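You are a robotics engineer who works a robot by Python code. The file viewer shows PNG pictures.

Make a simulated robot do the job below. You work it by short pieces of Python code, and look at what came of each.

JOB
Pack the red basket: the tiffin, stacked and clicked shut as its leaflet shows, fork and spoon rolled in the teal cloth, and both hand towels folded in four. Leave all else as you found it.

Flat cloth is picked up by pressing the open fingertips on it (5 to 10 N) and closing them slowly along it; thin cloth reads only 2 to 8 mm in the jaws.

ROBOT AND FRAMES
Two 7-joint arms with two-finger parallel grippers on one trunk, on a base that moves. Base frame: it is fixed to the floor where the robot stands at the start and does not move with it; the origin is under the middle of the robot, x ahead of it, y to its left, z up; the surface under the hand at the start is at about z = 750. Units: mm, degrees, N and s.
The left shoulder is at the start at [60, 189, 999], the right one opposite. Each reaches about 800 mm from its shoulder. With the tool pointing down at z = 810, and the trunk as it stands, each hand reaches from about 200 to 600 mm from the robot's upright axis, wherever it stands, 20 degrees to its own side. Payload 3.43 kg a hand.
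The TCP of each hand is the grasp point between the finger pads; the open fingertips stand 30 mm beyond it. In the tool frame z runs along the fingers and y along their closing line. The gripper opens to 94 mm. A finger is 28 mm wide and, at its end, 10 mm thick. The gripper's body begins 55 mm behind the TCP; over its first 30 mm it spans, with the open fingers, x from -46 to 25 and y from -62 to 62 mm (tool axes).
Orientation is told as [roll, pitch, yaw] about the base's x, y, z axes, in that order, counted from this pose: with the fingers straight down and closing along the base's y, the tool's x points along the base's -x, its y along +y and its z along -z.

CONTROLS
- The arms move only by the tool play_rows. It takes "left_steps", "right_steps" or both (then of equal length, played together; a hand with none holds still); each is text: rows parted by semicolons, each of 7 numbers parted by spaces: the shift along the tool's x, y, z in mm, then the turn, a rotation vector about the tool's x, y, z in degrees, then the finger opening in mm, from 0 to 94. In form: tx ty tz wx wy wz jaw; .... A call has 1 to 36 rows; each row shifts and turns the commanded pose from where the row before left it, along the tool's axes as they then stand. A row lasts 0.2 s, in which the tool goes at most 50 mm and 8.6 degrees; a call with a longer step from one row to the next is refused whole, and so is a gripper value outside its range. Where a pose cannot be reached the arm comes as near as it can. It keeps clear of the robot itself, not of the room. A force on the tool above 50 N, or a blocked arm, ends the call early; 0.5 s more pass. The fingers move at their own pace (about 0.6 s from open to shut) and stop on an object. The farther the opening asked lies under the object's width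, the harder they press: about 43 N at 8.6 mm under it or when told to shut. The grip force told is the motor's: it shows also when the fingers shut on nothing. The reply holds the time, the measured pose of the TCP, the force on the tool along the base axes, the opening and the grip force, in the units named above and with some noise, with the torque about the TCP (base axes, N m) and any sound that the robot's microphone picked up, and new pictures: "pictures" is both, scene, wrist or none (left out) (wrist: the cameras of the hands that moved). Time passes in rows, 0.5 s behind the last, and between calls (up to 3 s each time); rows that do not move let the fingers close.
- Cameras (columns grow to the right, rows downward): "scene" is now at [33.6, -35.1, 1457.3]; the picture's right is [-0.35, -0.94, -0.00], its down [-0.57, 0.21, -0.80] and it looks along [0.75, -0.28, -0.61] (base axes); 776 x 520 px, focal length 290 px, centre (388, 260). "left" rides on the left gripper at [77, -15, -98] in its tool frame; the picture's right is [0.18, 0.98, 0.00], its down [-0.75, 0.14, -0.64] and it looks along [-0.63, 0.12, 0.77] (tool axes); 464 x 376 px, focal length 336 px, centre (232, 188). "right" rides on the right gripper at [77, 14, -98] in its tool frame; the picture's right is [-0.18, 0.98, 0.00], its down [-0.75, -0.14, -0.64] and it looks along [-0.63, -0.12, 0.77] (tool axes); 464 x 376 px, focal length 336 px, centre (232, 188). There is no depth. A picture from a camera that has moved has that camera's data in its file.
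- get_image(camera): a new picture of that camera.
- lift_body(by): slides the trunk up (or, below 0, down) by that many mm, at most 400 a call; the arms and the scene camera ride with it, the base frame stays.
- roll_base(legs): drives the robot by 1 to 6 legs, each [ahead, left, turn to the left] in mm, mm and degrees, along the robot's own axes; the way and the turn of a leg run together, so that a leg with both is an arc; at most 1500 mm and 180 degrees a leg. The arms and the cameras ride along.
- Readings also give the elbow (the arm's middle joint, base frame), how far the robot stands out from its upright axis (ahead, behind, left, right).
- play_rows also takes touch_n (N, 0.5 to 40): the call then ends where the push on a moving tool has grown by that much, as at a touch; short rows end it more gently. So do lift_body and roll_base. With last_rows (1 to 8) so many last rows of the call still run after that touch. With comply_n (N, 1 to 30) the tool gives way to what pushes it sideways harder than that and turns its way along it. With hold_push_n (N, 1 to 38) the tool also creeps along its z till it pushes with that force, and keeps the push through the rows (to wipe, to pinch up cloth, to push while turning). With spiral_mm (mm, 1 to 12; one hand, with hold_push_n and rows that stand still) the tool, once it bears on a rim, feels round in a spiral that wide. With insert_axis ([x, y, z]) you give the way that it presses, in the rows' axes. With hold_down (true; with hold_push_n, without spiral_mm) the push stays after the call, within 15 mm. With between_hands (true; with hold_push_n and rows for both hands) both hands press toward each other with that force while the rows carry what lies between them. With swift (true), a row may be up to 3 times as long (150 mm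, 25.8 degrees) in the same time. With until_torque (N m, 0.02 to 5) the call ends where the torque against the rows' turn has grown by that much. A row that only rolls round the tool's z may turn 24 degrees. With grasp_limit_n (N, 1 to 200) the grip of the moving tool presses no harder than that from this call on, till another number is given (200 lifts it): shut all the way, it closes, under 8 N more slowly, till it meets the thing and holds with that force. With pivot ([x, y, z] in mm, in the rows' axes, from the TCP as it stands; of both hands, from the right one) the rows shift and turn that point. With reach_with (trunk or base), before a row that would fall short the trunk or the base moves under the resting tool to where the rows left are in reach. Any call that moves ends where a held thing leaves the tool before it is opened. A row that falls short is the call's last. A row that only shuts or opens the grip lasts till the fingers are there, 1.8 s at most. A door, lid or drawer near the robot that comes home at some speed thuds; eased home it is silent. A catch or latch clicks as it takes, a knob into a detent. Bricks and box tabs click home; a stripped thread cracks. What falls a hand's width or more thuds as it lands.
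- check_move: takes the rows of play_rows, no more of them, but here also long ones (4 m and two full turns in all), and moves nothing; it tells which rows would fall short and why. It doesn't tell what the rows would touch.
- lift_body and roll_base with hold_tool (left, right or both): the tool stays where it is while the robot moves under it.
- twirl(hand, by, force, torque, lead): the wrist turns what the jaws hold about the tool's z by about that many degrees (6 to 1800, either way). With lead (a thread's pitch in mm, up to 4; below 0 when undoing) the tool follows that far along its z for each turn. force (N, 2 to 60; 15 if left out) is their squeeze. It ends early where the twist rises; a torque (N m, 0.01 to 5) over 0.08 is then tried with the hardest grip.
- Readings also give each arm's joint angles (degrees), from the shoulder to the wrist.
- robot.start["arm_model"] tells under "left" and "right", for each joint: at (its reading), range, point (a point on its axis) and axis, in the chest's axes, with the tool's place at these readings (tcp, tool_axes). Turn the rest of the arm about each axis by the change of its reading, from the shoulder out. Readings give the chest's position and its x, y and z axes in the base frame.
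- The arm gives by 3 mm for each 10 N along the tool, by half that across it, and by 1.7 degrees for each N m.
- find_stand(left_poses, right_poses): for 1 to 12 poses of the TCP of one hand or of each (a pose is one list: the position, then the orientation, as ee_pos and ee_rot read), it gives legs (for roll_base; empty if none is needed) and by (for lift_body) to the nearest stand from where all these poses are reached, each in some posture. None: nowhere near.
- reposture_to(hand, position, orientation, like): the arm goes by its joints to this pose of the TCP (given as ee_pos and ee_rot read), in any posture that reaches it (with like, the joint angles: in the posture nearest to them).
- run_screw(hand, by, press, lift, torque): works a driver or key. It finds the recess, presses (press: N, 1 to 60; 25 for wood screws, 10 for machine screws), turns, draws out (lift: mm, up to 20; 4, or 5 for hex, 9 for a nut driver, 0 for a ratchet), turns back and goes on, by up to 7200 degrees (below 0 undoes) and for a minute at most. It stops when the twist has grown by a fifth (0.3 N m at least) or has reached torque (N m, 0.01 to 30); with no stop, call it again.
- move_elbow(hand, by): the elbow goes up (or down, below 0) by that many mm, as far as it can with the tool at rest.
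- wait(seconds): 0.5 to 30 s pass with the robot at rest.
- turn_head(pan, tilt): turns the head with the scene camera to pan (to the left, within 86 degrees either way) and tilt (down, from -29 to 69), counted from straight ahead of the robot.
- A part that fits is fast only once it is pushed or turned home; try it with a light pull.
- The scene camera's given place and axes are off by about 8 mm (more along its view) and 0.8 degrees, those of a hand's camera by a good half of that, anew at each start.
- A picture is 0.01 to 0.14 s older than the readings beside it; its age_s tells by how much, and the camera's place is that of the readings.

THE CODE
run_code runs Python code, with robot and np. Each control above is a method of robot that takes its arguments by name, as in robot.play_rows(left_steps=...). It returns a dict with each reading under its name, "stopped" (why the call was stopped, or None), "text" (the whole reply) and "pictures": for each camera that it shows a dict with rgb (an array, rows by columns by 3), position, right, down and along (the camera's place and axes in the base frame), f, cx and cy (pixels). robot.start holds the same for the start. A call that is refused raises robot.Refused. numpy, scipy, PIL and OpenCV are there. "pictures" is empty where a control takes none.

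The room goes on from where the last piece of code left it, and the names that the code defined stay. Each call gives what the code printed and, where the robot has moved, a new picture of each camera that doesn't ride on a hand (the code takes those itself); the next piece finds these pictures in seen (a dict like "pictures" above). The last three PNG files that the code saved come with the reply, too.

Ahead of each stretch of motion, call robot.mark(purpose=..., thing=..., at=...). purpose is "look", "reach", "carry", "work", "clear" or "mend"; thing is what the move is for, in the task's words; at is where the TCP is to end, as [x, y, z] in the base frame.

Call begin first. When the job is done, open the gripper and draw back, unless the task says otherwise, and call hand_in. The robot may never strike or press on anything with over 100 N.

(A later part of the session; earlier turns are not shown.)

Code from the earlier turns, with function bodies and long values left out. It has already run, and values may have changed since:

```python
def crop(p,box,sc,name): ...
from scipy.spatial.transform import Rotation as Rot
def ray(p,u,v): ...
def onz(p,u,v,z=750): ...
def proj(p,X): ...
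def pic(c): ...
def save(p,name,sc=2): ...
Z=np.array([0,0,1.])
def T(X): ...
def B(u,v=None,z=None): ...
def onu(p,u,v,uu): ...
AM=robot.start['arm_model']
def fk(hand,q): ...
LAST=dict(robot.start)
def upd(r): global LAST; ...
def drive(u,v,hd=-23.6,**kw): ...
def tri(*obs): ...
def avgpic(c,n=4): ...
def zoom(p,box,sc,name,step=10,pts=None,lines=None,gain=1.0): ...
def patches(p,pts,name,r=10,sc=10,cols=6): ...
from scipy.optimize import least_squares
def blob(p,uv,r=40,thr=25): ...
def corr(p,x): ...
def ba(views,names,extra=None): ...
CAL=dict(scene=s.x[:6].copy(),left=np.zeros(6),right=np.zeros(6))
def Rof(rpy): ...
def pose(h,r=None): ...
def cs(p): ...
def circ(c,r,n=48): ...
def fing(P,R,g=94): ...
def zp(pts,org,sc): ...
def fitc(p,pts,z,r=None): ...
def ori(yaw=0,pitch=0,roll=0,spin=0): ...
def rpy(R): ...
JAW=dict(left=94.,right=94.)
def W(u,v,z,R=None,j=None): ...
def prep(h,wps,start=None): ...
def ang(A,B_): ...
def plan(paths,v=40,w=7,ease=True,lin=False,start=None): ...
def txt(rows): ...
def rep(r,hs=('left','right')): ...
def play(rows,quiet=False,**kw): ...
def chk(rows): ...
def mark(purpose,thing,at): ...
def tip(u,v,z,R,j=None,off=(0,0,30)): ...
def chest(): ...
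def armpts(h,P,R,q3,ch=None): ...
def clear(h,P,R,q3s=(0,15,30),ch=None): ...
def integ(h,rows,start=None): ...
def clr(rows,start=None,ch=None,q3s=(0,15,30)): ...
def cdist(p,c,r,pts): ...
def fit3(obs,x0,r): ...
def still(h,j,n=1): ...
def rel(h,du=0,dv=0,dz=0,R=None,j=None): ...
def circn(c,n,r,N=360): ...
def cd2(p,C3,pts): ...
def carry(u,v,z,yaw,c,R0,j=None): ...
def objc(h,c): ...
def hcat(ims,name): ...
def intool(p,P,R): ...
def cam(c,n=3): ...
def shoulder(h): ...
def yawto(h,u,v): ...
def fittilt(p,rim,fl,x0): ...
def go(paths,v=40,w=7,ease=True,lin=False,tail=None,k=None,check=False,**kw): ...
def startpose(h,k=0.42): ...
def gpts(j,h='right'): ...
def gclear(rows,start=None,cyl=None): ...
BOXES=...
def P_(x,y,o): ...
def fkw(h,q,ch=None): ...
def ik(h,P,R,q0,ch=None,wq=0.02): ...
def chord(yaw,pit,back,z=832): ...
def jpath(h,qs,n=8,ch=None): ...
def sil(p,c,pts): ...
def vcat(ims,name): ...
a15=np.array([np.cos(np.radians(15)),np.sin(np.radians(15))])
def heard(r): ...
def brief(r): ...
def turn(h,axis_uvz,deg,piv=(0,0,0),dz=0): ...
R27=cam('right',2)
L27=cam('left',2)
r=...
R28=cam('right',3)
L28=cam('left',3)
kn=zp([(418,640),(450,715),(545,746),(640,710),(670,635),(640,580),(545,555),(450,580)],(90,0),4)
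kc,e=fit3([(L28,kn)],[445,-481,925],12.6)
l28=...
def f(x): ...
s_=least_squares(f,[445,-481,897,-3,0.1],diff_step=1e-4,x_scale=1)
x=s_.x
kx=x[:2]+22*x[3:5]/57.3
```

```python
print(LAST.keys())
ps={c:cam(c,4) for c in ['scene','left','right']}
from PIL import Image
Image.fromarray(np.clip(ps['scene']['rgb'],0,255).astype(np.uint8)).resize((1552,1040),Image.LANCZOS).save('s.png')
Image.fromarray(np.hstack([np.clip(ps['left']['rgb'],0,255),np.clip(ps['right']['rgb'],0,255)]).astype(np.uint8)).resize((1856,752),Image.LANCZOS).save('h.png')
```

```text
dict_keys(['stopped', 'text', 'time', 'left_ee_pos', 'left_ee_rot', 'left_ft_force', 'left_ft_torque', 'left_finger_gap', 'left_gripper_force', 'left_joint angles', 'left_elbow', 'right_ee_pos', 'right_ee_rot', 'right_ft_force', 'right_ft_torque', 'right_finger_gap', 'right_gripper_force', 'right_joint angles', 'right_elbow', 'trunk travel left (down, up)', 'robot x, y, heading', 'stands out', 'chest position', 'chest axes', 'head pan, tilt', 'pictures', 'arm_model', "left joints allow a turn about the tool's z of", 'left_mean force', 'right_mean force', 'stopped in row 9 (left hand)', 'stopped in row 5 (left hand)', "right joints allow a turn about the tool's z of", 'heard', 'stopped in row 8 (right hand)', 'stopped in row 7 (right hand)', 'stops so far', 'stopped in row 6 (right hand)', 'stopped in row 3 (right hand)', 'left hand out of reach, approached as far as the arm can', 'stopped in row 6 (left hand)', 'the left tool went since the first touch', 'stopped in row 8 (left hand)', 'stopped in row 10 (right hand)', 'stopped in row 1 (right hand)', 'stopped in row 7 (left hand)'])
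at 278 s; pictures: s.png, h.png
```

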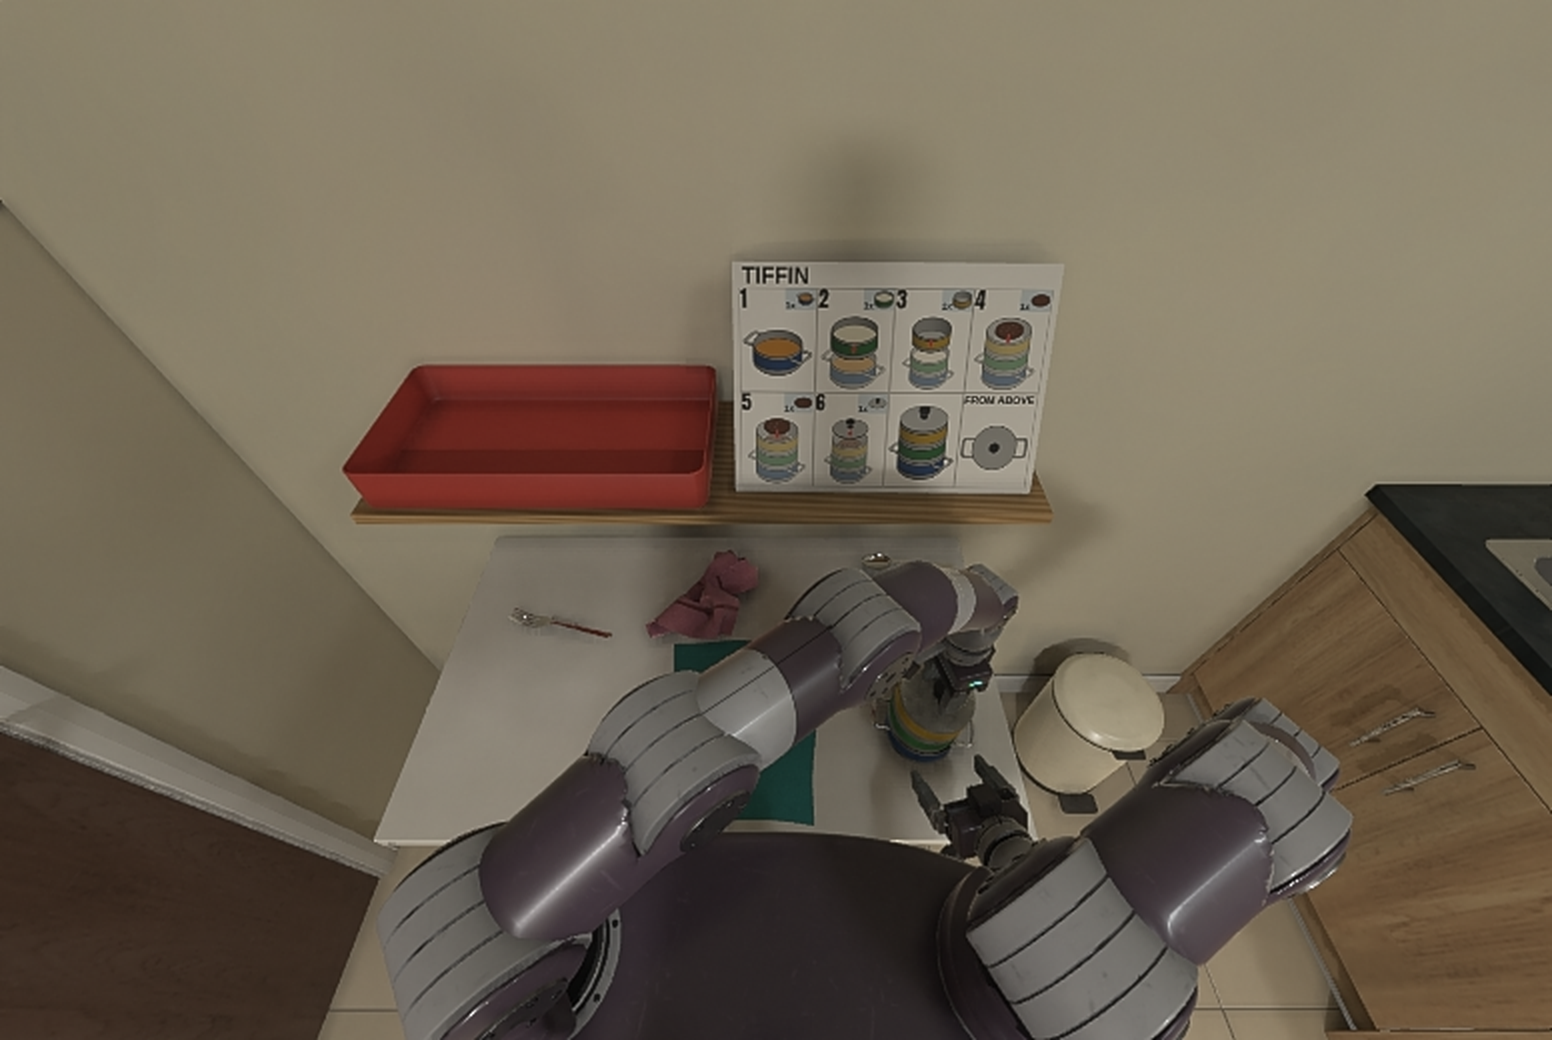

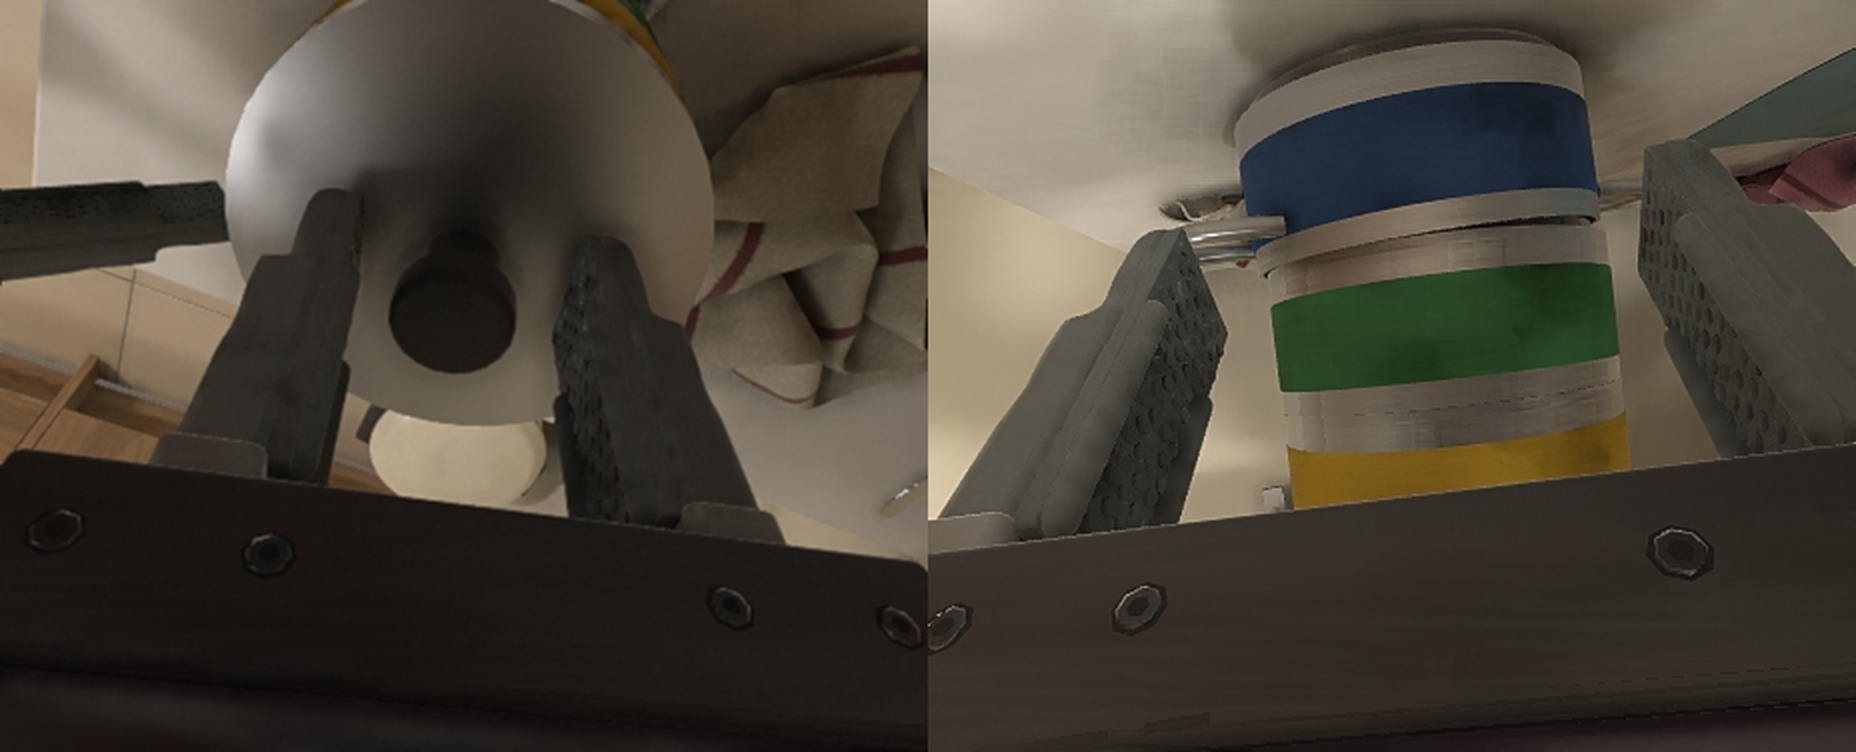

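```python
print(BOXES, CAL)
p=cam('scene',12)
im=np.clip(p['rgb'],0,255).astype(np.uint8)[128:250,362:536]
Image.fromarray(im).resize((174*9,122*9),Image.LANCZOS).save('leaf.png')
```

```text
[((597, -625, 1080), (880, 356, 1103)), ((607, -140, 1100), (860, 340, 1173)), ((640, -596, 1100), (880, -174, 1200)), ((700, -596, 1200), (880, -174, 1370)), ((864, -2000, 0), (2000, 2000, 2500))] {'scene': array([ -0.5,  -0.8,  -1.2,  -2.6,  -1.4, -26. ]), 'left': array([-0.2, -0.3, -0.3, -0.1,  1. ,  0.8]), 'right': array([-0.3, -0.1, -0.2, -5. ,  3.2, 10.2])}
at 278 s; pictures: leaf.png
```

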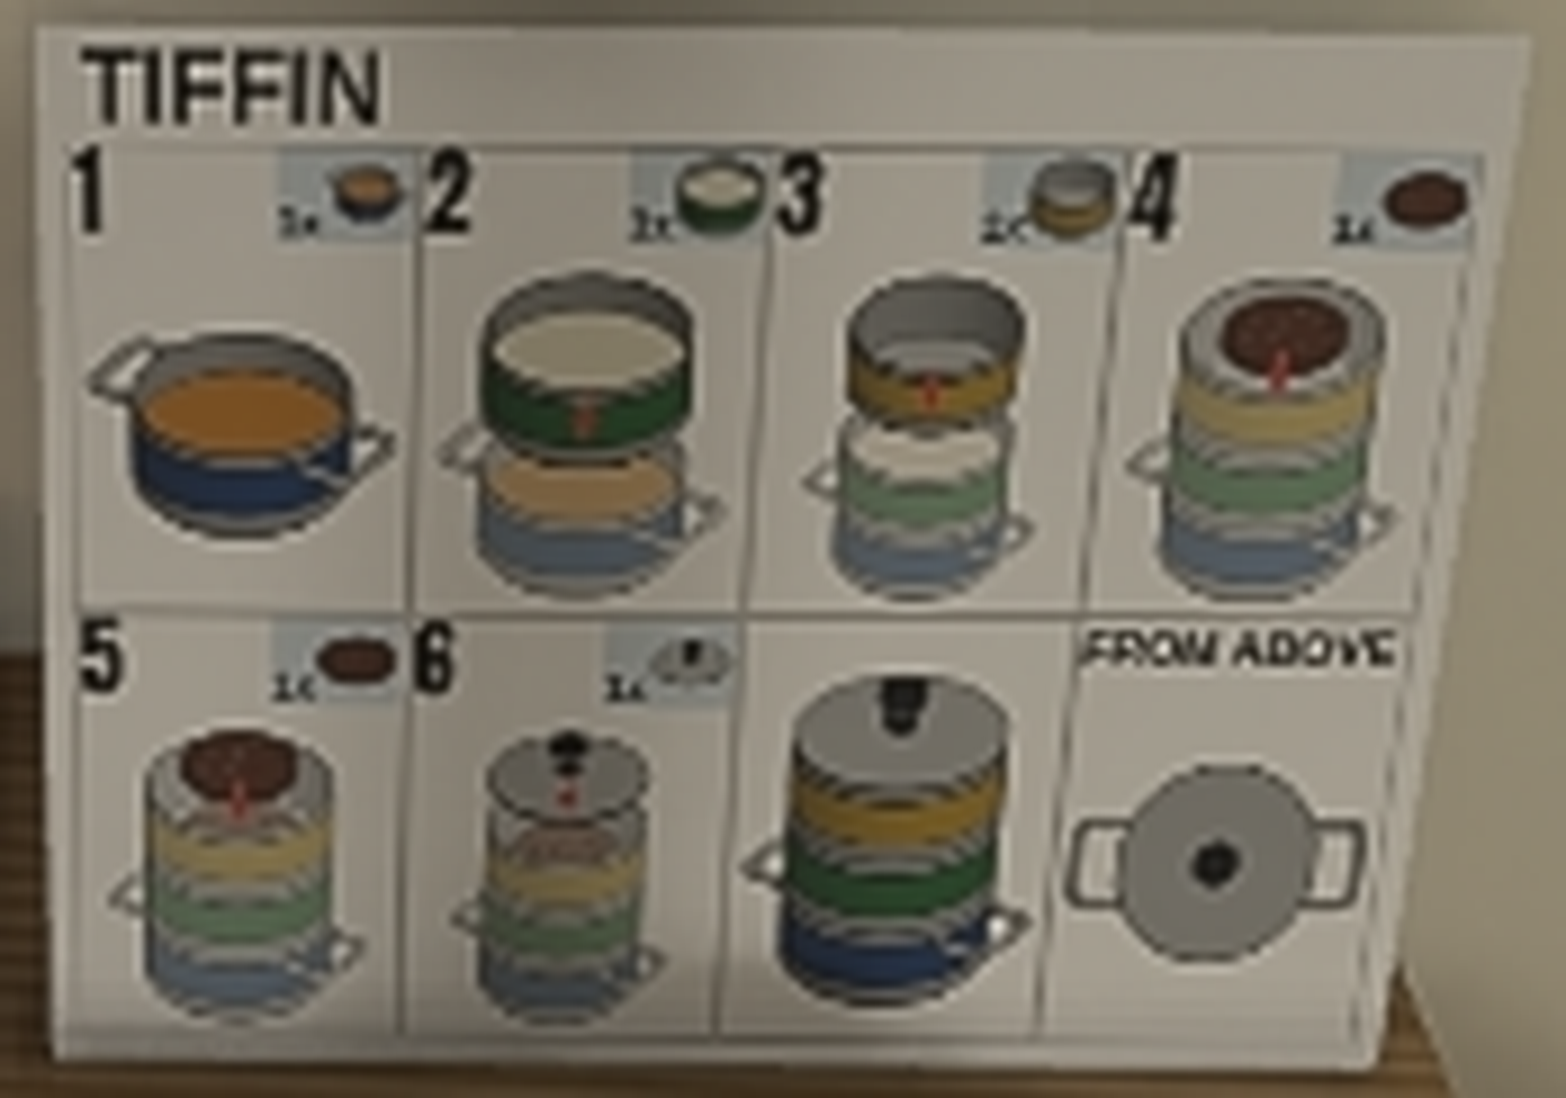

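```python
Rp=cam('right',10)
zoom(Rp,(130,0,380,260),6,'a.png',step=20,gain=1.5)
print(T(Rp['position']),T(Rp['along']))
print(AM['left']['range'],AM['right']['range'])
```

```text
[ 228.4 -524.1  820.2] [1.  0.1 0.1]
[[-129.0, 129.0], [-18.0, 155.0], [-26.0, 95.0], [2.0, 147.0], [-164.0, 164.0], [-115.0, 55.0], [-172.0, 172.0]] [[-129.0, 129.0], [-18.0, 155.0], [-26.0, 95.0], [2.0, 147.0], [-164.0, 164.0], [-115.0, 55.0], [-172.0, 172.0]]
at 278 s; pictures: a.png
```

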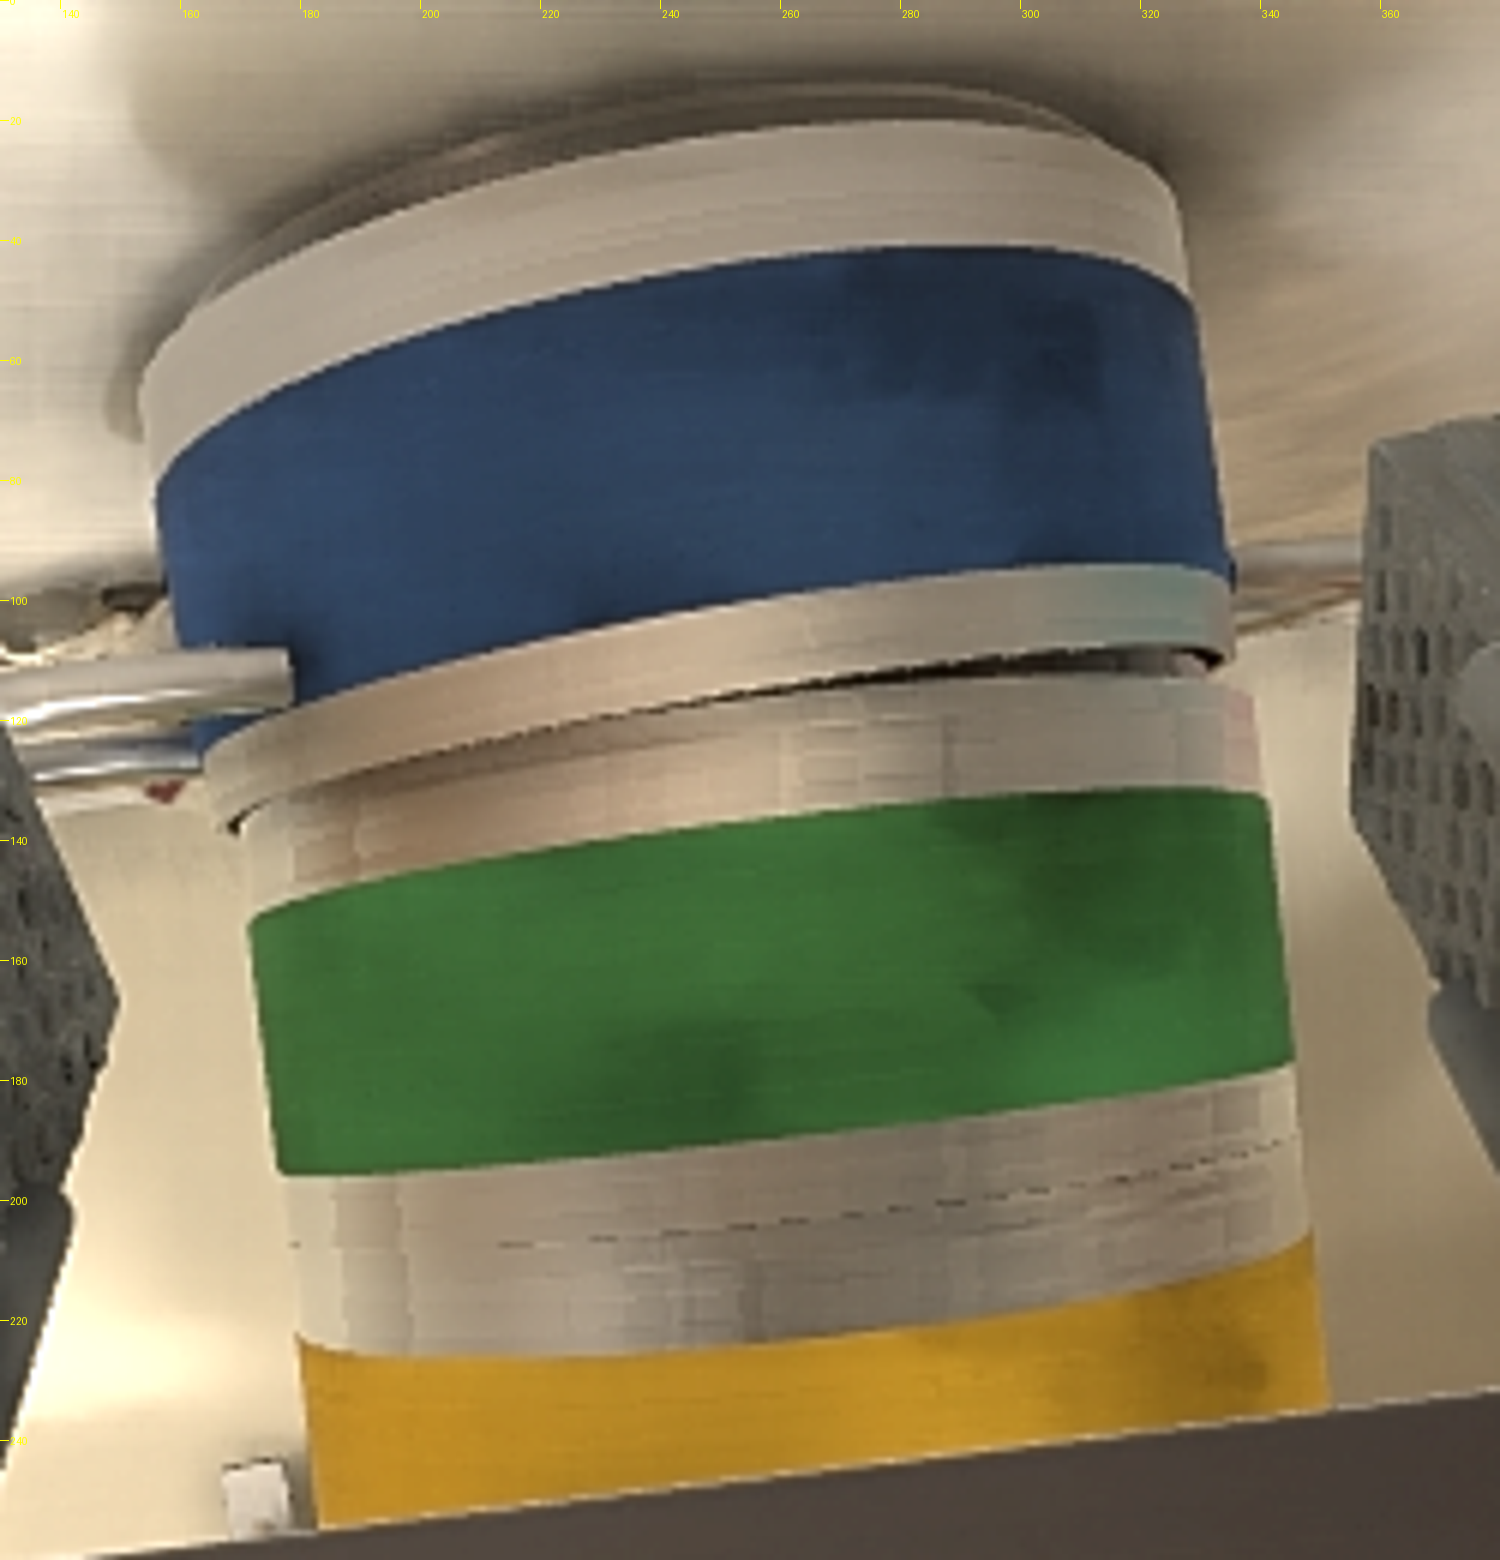

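```python
import cv2
from scipy.spatial import cKDTree
def bandpts(p,col,sc=4):
    a=cv2.resize(p['rgb'].astype(np.float32),None,fx=sc,fy=sc,interpolation=cv2.INTER_CUBIC)
    r_,g_,b_=a[...,0],a[...,1],a[...,2];s=a.sum(-1)+30
    f={'b':(b_-r_)/s,'g':(g_-(r_+b_)/2)/s,'y':((r_+g_)/2-b_)/s}[col]
    th={'b':0.03,'g':0.085,'y':0.24}[col]
    m=(f>th).astype(np.uint8)
    if col=='g': m&=(g_>r_*1.12)&(g_>b_*1.2)
    if col=='b': m&=(b_>g_*1.02)
    if col=='y': m&=(r_>g_*1.1)
    m=cv2.morphologyEx(m,cv2.MORPH_OPEN,np.ones((5,5),np.uint8))
    cs,_=cv2.findContours(m,cv2.RETR_EXTERNAL,cv2.CHAIN_APPROX_NONE)
    c=max(cs,key=cv2.contourArea)[:,0,:].astype(float)
    return (c[::6]+0.5)/sc
def bandcurve(p,c,n,z0,z1,r=55.2):
    n=B(n[0]/57.3,n[1]/57.3,1);n/=np.linalg.norm(n);c=B(*c);o=np.array(p['position'])-c
    e=o-(o@n)*n;D=np.linalg.norm(e);e/=D;f=np.cross(n,e);am=np.arccos(r/D)
    t=np.linspace(-am,am,400)[:,None];arc=c+r*(np.cos(t)*e+np.sin(t)*f);zz=np.linspace(z0,z1,150)[:,None]
    return [proj(p,x) for x in(arc+n*z0,arc+n*z1,arc[0]+n*zz,arc[-1]+n*zz)]
def bres(cur,pts):
    A=np.vstack([c[:-1] for c in cur]);Tn=np.vstack([np.diff(c,axis=0) for c in cur]);Tn/=np.linalg.norm(Tn,axis=1)[:,None]+1e-9
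    d,i=cKDTree(A).query(pts);w=pts-A[i];e=w[:,0]*Tn[i,1]-w[:,1]*Tn[i,0]
    return np.where(d>3,d,e)
def fitband(p,col,x0,h=None,tilt=True,extra=None):
    pts=bandpts(p,col)
    def f(x):
        n=x[3:5] if tilt else (0,0)
        return bres(bandcurve(p,x[:3],n,0,h or x[5]),pts)
    x=np.array(x0,float)
    for fs in(5,1.5,0.4):
        s=least_squares(f,x,loss='cauchy',f_scale=fs,diff_step=None,x_scale=1);x=s.x
    print(col,np.round(x,2).tolist(),'inl',round(float(np.mean(abs(s.fun)<0.6)),2),'rms',round(float(np.sqrt(np.mean(s.fun[abs(s.fun)<0.6]**2))),2))
    return x,bandcurve(p,x[:3],x[3:5] if tilt else(0,0),0,h or x[5]),pts
xb,cb,pb=fitband(Rp,'b',[447,-474,767,0,0,28])
xg,cg,pg=fitband(Rp,'g',[450,-472,812,-2,-3,26])
zoom(Rp,(130,0,380,260),5,'a.png',step=20,gain=1.5,lines=cb+cg,pts=list(pb[::3])+list(pg[::3]))
```

```text
b [448.0, -475.31, 765.04, -0.13, 0.42, 26.53] inl 0.93 rms 0.15
g [450.09, -472.82, 811.96, -2.0, -2.57, 26.65] inl 1.0 rms 0.14
at 278 s; pictures: a.png
```

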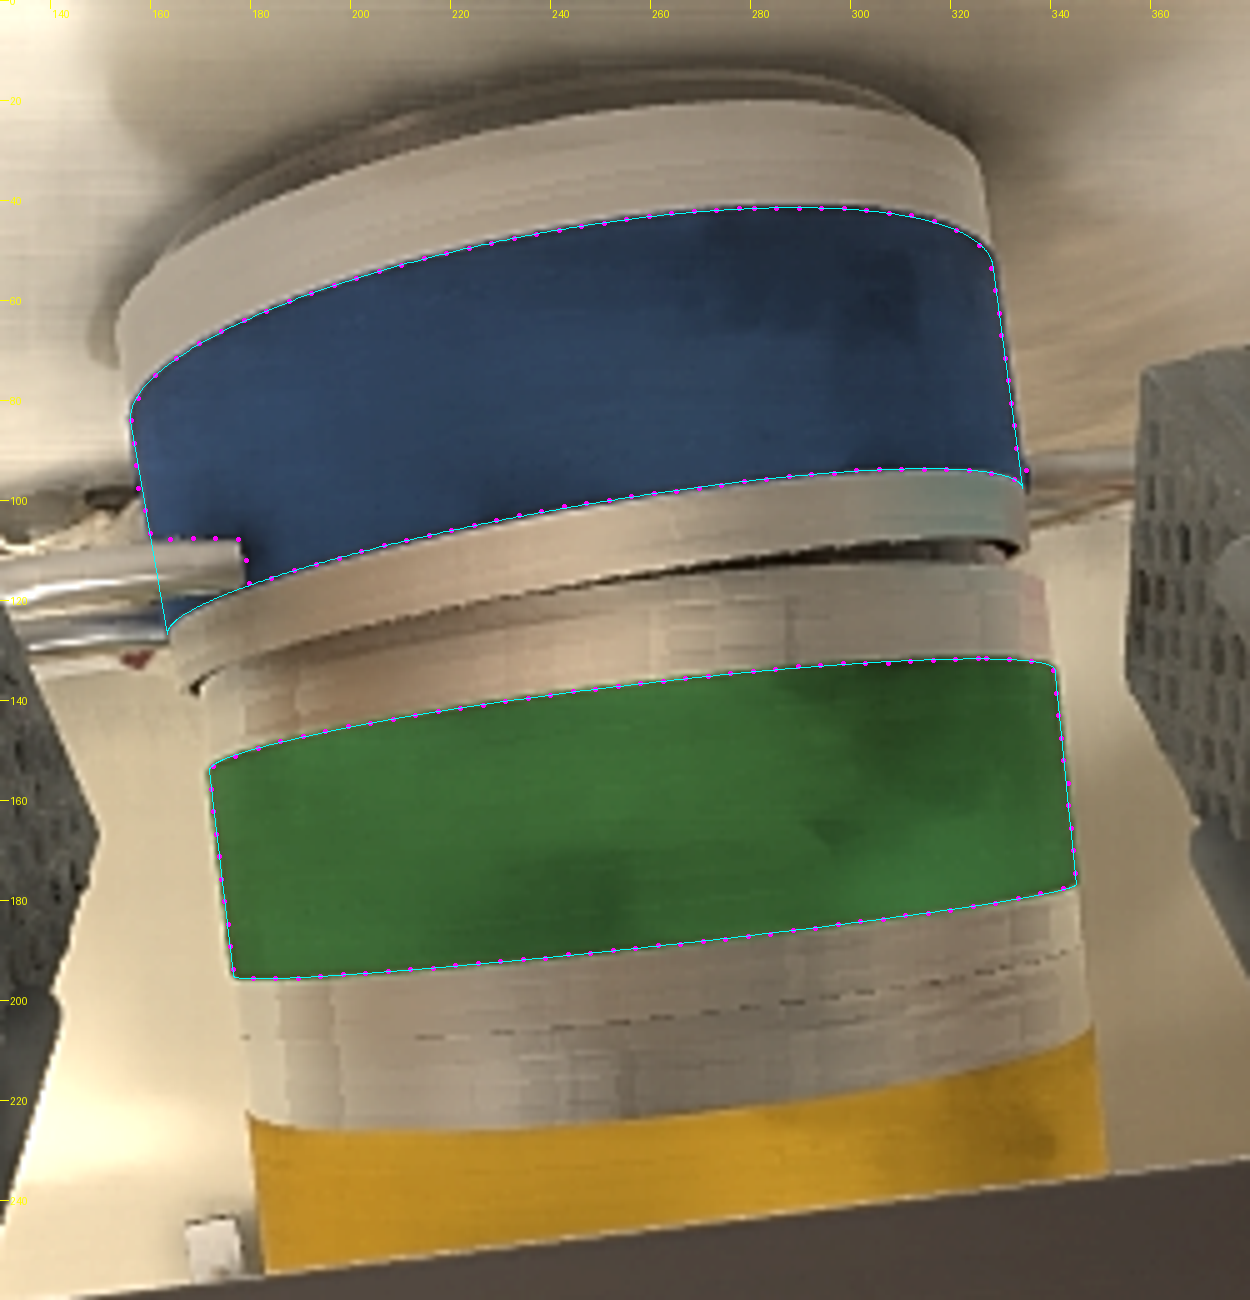

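```python
def lean(a,b):
    n=B(a/57.3,b/57.3,1);n/=np.linalg.norm(n);return Rot.from_rotvec(np.cross(Z,n)).as_matrix()
Rk0=lean(-1.87,-3.0)@ori(-75)
mark('mend','tiffin',(444.8,-481.1,975))
r=go({'left':[W(442.8,-484.1,931,Rk0,34)]},v=5,w=2.5,ease=False,tail=[0],quiet=True);brief(r)
r=go({'left':[W(442.5,-484.5,942,Rk0),W(444.8,-481.1,975,ori(-75))]},v=[8,16],w=2,tail=[None]);brief(r)
Rp=cam('right',6)
xb,cb,pb=fitband(Rp,'b',xb)
xg,cg,pg=fitband(Rp,'g',[448,-475,856,0,0,26.6])
zoom(Rp,(100,0,400,280),4,'a.png',step=20,gain=1.5,lines=cb+cg,pts=list(pb[::3])+list(pg[::3]))
```

```text
left [ 442.9 -485.2  933.5] F [-1.  -0.3  5.5] Tq [0.07, -0.13, 0.02] gap 24.4 |  right [ 342.  -502.2  822.3] F [-0.1  0.5  0.2] Tq [-0.04, 0.02, -0.05] gap 90.1 |[] 
left uvz [ 445.3 -480.   972.6] rot [ -0.1   0.  -75.1] F [ 0.1 -0.1 -4.6] Tq [-0.01, 0.03, 0.0] gap 24.4 grip 43.3 q [-51.6, 63.6, 10.2, 55.7, 0.2, 50.5, -23.6] elb [ 300.7 -296.3 1323.9]
  >> left joints allow a turn about the tool's z of: [140.0, -190.0]
  >> stops so far: 1, the hardest at 79 N
  left [ 445.3 -480.   972.6] F [ 0.1 -0.1 -4.6] Tq [-0.01, 0.03, 0.0] gap 24.4 |  right [ 342.5 -502.3  822.2] F [-0.2  0.5  0.1] Tq [-0.04, 0.01, -0.06] gap 90.1 |[] 
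b [447.43, -475.65, 765.06, -0.08, 0.4, 26.54] inl 0.93 rms 0.18
g [448.0, -473.7, 861.43, -10.03, -2.75, 13.03] inl 0.48 rms 0.32
at 281 s; pictures: scene, a.png
```

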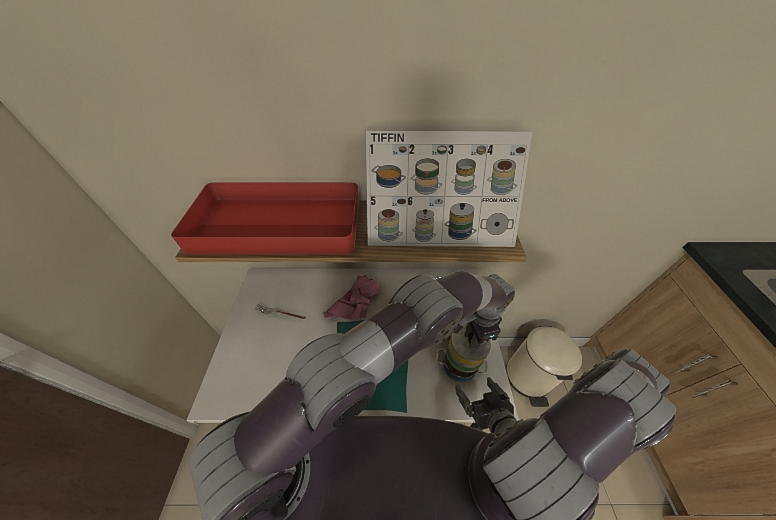

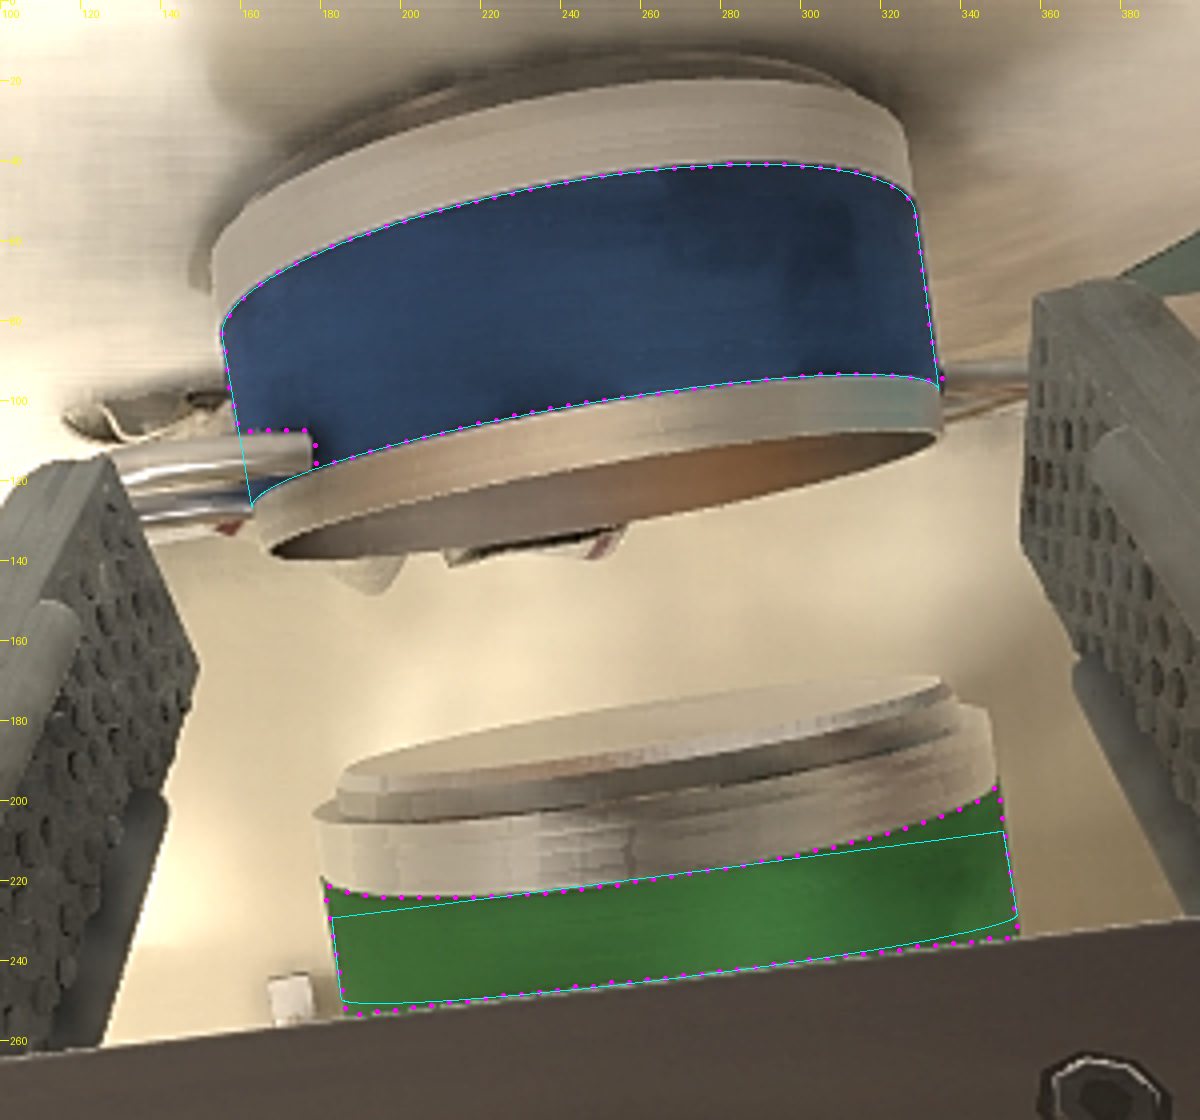

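```python
mark('mend','tiffin',(444.3,-481.8,933))
r=go({'left':[W(444.3,-481.8,944,ori(-75))]},v=12,tail=[None],quiet=True);brief(r)
def joint(n=6,zg=None,show=True):
    global Rp,xb,xg
    Rp=cam('right',n)
    xb,cb,pb=fitband(Rp,'b',xb)
    xg,cg,pg=fitband(Rp,'g',[xb[0],xb[1],zg or xg[2],0,0,26.6])
    nb=np.r_[xb[3:5]/57.3,1];ng=np.r_[xg[3:5]/57.3,1]
    d=(xg[:3]-ng*10)-(xb[:3]+nb*33);d[:2]-=nb[:2]*d[2]
    print('offset at joint',np.round(d[:2],2).tolist(),'pitch %.2f'%(xg[2]-xb[2]),'rel tilt',np.round(xg[3:5]-xb[3:5],2).tolist())
    if show: zoom(Rp,(100,0,400,280),4,'a.png',step=20,gain=1.5,lines=cb+cg)
    return d,xg[3:5]-xb[3:5]
d,tl=joint(zg=820)
```

```text
left [ 444.  -481.8  944.1] F [ 0.2  0.1 -4.4] Tq [-0.03, 0.03, 0.01] gap 24.4 |  right [ 342.5 -502.3  822.1] F [-0.   0.5  0.2] Tq [-0.05, 0.03, -0.06] gap 90.1 |[] 
b [447.45, -475.62, 765.05, -0.1, 0.41, 26.56] inl 0.92 rms 0.17
g [446.0, -475.95, 822.54, 0.31, 0.34, 26.67] inl 1.0 rms 0.15
offset at joint [-1.43, -0.72] pitch 57.50 rel tilt [0.41, -0.07]
at 283 s; pictures: scene, a.png
```

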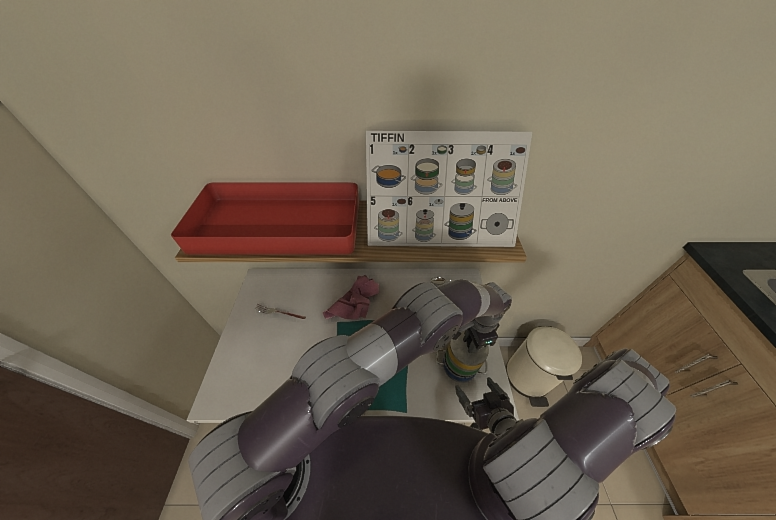

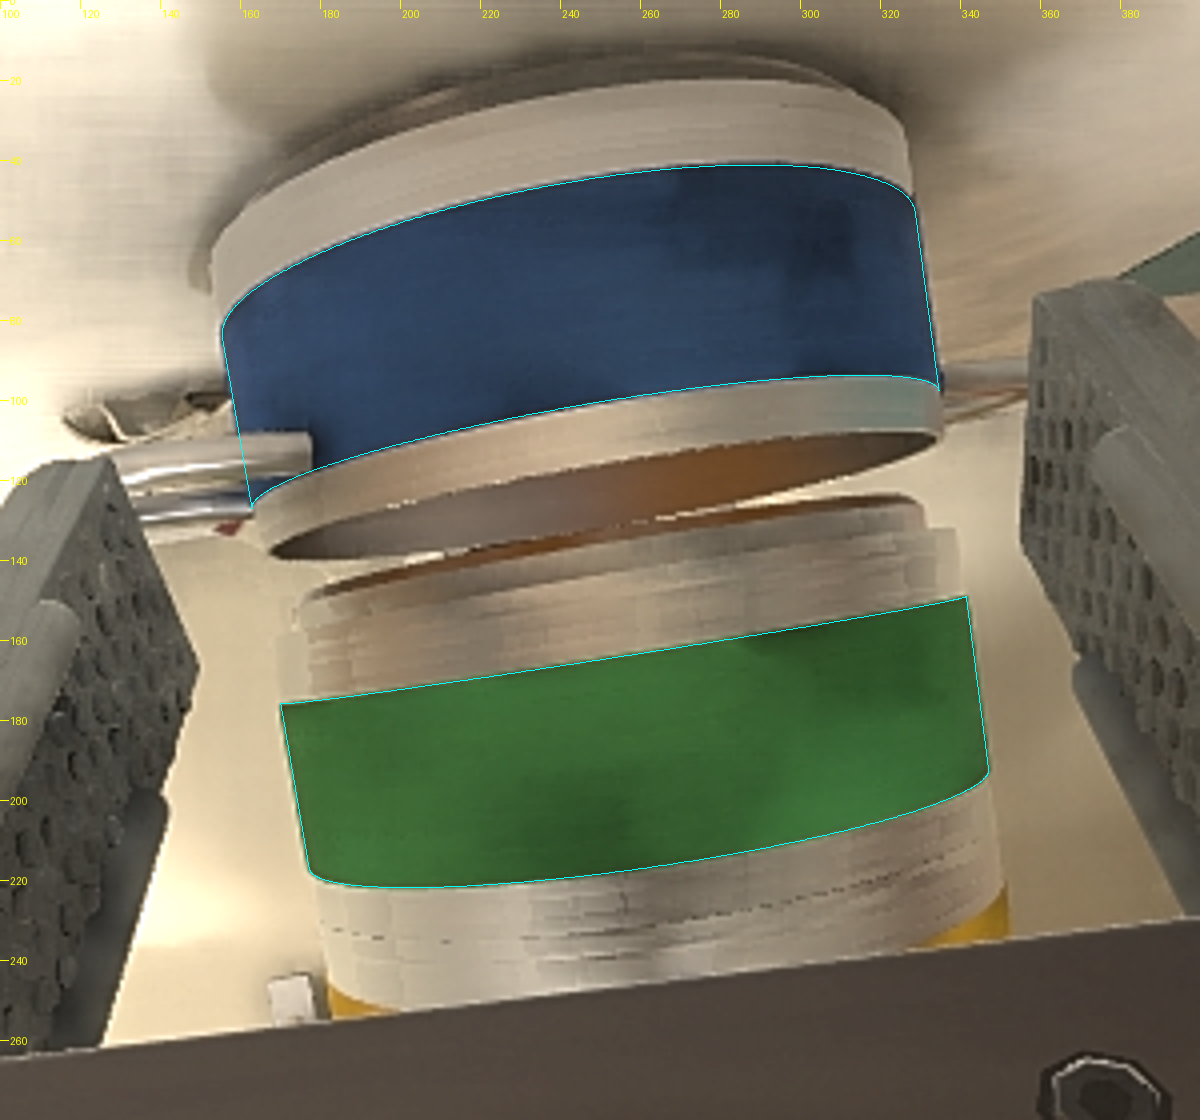

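```python
r=go({'left':[W(445.3,-481.2,938,ori(-75)),W(445.3,-481.2,925,ori(-75))]},v=[3,2.2],ease=False,lin=True,touch_n=4,quiet=True);brief(r)
d,tl=joint(zg=810)
```

```text
left [ 446.  -481.1  931.9] F [ 0.4 -0.2 -3.1] Tq [-0.06, -0.01, 0.01] gap 24.4 |  right [ 342.7 -502.3  822.1] F [0.2 0.5 0.1] Tq [-0.05, 0.03, -0.05] gap 90.1 |[] stopped in row 8 (left hand): the force on the tool changed by as much as was asked; the commanded pose now lies on the row's line, as far along as the tool got
b [447.23, -475.41, 765.31, -0.14, 0.43, 26.55] inl 0.93 rms 0.18
g [447.66, -475.15, 810.49, 0.43, 0.41, 26.66] inl 1.0 rms 0.16
offset at joint [0.44, -0.08] pitch 45.18 rel tilt [0.57, -0.02]
at 285 s; pictures: scene, a.png
```

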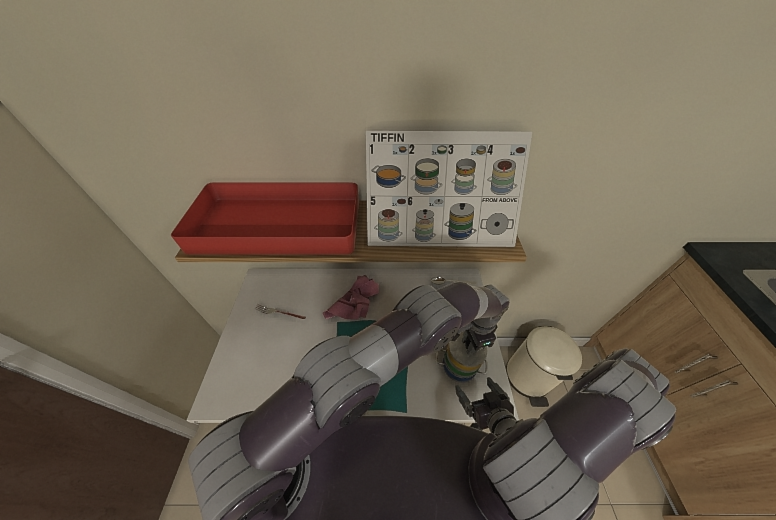

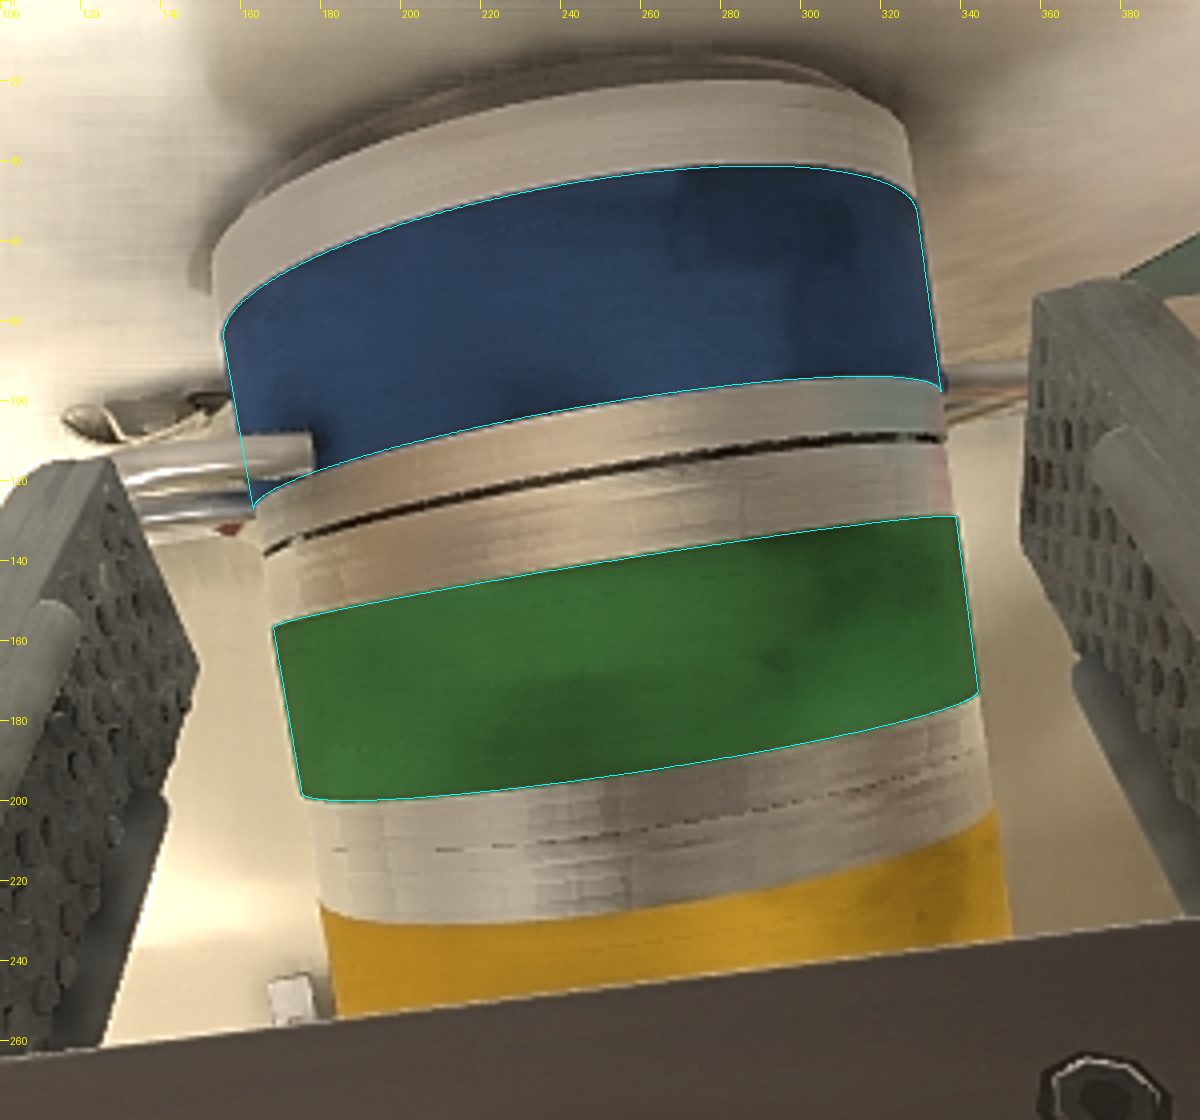

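```python
F0=np.array([0.15,0.0,-4.5]);Q0=np.array([-0.025,0.03,0.005])
def wr(r):
    F=T(r.get('left_mean force',r['left_ft_force']))-F0;Q=T(r['left_ft_torque'])-Q0
    M=Q+np.cross([0,0,0.131],F);return F,Q,M
def gapnow():
    global Rp,xb,xg
    import io,contextlib
    with contextlib.redirect_stdout(io.StringIO()): d,tl=joint(2,show=False)
    return xg[2]-xb[2],d,tl
def pstep(du,dv,dz,h='left'):
    R=pose(h)[1];d=R.T@B(du,dv,dz)
    return play({h:[list(d/2)+[0,0,0,JAW[h]]]*2+[[0]*6+[JAW[h]]]*2},quiet=True)
mark('work','tiffin',(446,-481,930))
LOG=[];ff=np.array([0.0,0.0]);cor=np.zeros(2)
for dz in(-1.8,-1.8,-1.8):
    mv=cor+ff*(-dz)
    r=pstep(mv[0],mv[1],dz);F,Q,M=wr(r);pit,d,tl=gapnow();LOG.append((mv,dz,F,Q,M,pit))
    print('mv',np.round(mv,2).tolist(),dz,'F',np.round(F,2).tolist(),'Q',np.round(Q,2).tolist(),'M',np.round(M,2).tolist(),'P',T(pose('left')[0]),'pitch %.2f'%pit,np.round(d[:2],1),np.round(tl,1),heard(r))
    Feq=np.array([M[1],-M[0]])/0.131   # side force that would give this moment
    cor=Feq/6.0;ff=ff+0.6*cor/(-dz)
    if heard(r) or pit<44.6 or r['stopped']: break
```

```text
mv [0.0, 0.0] -1.8 F [-0.33, 0.39, 4.29] Q [-0.01, -0.01, -0.0] M [-0.07, -0.06, -0.0] P [ 445.8 -481.2  931.8] pitch 44.99 [ 0.4 -0.1] [0.6 0.1] []
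mv [-0.12, 0.13] -1.8 F [-0.6, 1.17, 9.32] Q [0.06, 0.04, -0.0] M [-0.09, -0.04, -0.0] P [ 445.9 -481.3  931.7] pitch 44.99 [ 0.5 -0.2] [0.5 0. ] []
mv [-0.12, 0.24] -1.8 F [-0.39, 1.2, 12.88] Q [0.09, 0.04, -0.0] M [-0.07, -0.01, -0.0] P [ 445.8 -481.3  931.7] pitch 44.93 [ 0.4 -0.2] [ 0.6 -0. ] []
at 288 s; pictures: scene
```

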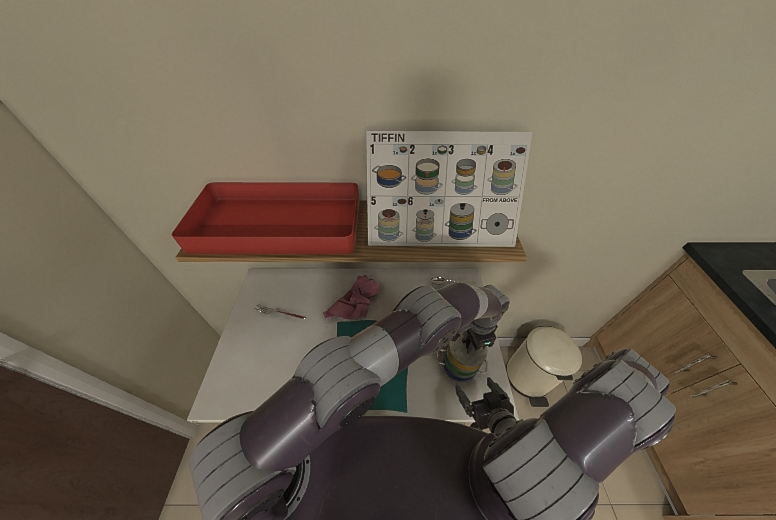

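```python
for dz in[-1.5]*8:
    mv=cor+ff*(-dz)
    r=pstep(mv[0],mv[1],dz);F,Q,M=wr(r);pit,d,tl=gapnow();LOG.append((mv,dz,F,Q,M,pit))
    print('mv',np.round(mv,2).tolist(),dz,'F',np.round(F,2).tolist(),'Q',np.round(Q,2).tolist(),'M',np.round(M,2).tolist(),'P',T(pose('left')[0]),'pitch %.2f'%pit,np.round(d[:2],1),np.round(tl,1),heard(r))
    Feq=np.array([M[1],-M[0]])/0.131
    cor=Feq/6.0;ff=ff+0.4*cor/(-dz)
    if heard(r) or pit<44.4 or r['stopped'] or F[2]>40: break
d,tl=joint(5)
```

```text
mv [-0.08, 0.23] -1.5 F [0.43, 0.91, 15.37] Q [0.09, 0.02, -0.0] M [-0.03, 0.08, -0.0] P [ 445.6 -481.1  931.6] pitch 44.94 [ 0.3 -0.2] [0.4 0.1] []
mv [0.07, 0.19] -1.5 F [-1.27, 1.29, 19.06] Q [0.11, 0.12, 0.0] M [-0.06, -0.05, 0.0] P [ 445.9 -481.3  931.6] pitch 44.94 [ 0.4 -0.2] [ 0.5 -0. ] []
mv [-0.11, 0.26] -1.5 F [-0.56, 0.98, 20.81] Q [0.12, 0.13, 0.0] M [-0.01, 0.06, 0.0] P [ 446.2 -481.4  931.5] pitch 44.60 [ 0.4 -0.2] [ 0.7 -0.1] []
mv [0.05, 0.2] -1.5 F [-1.43, 1.16, 22.84] Q [0.11, 0.07, 0.0] M [-0.04, -0.11, 0.0] P [ 445.8 -480.9  930.3] pitch 43.76 [ 0.5 -0. ] [0.5 0.1] []
b [447.49, -475.59, 765.02, -0.15, 0.48, 26.57] inl 0.93 rms 0.16
g [447.88, -475.24, 808.78, 0.33, 0.6, 26.63] inl 1.0 rms 0.15
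offset at joint [0.42, -0.04] pitch 43.77 rel tilt [0.48, 0.12]
at 291 s; pictures: scene, a.png
```

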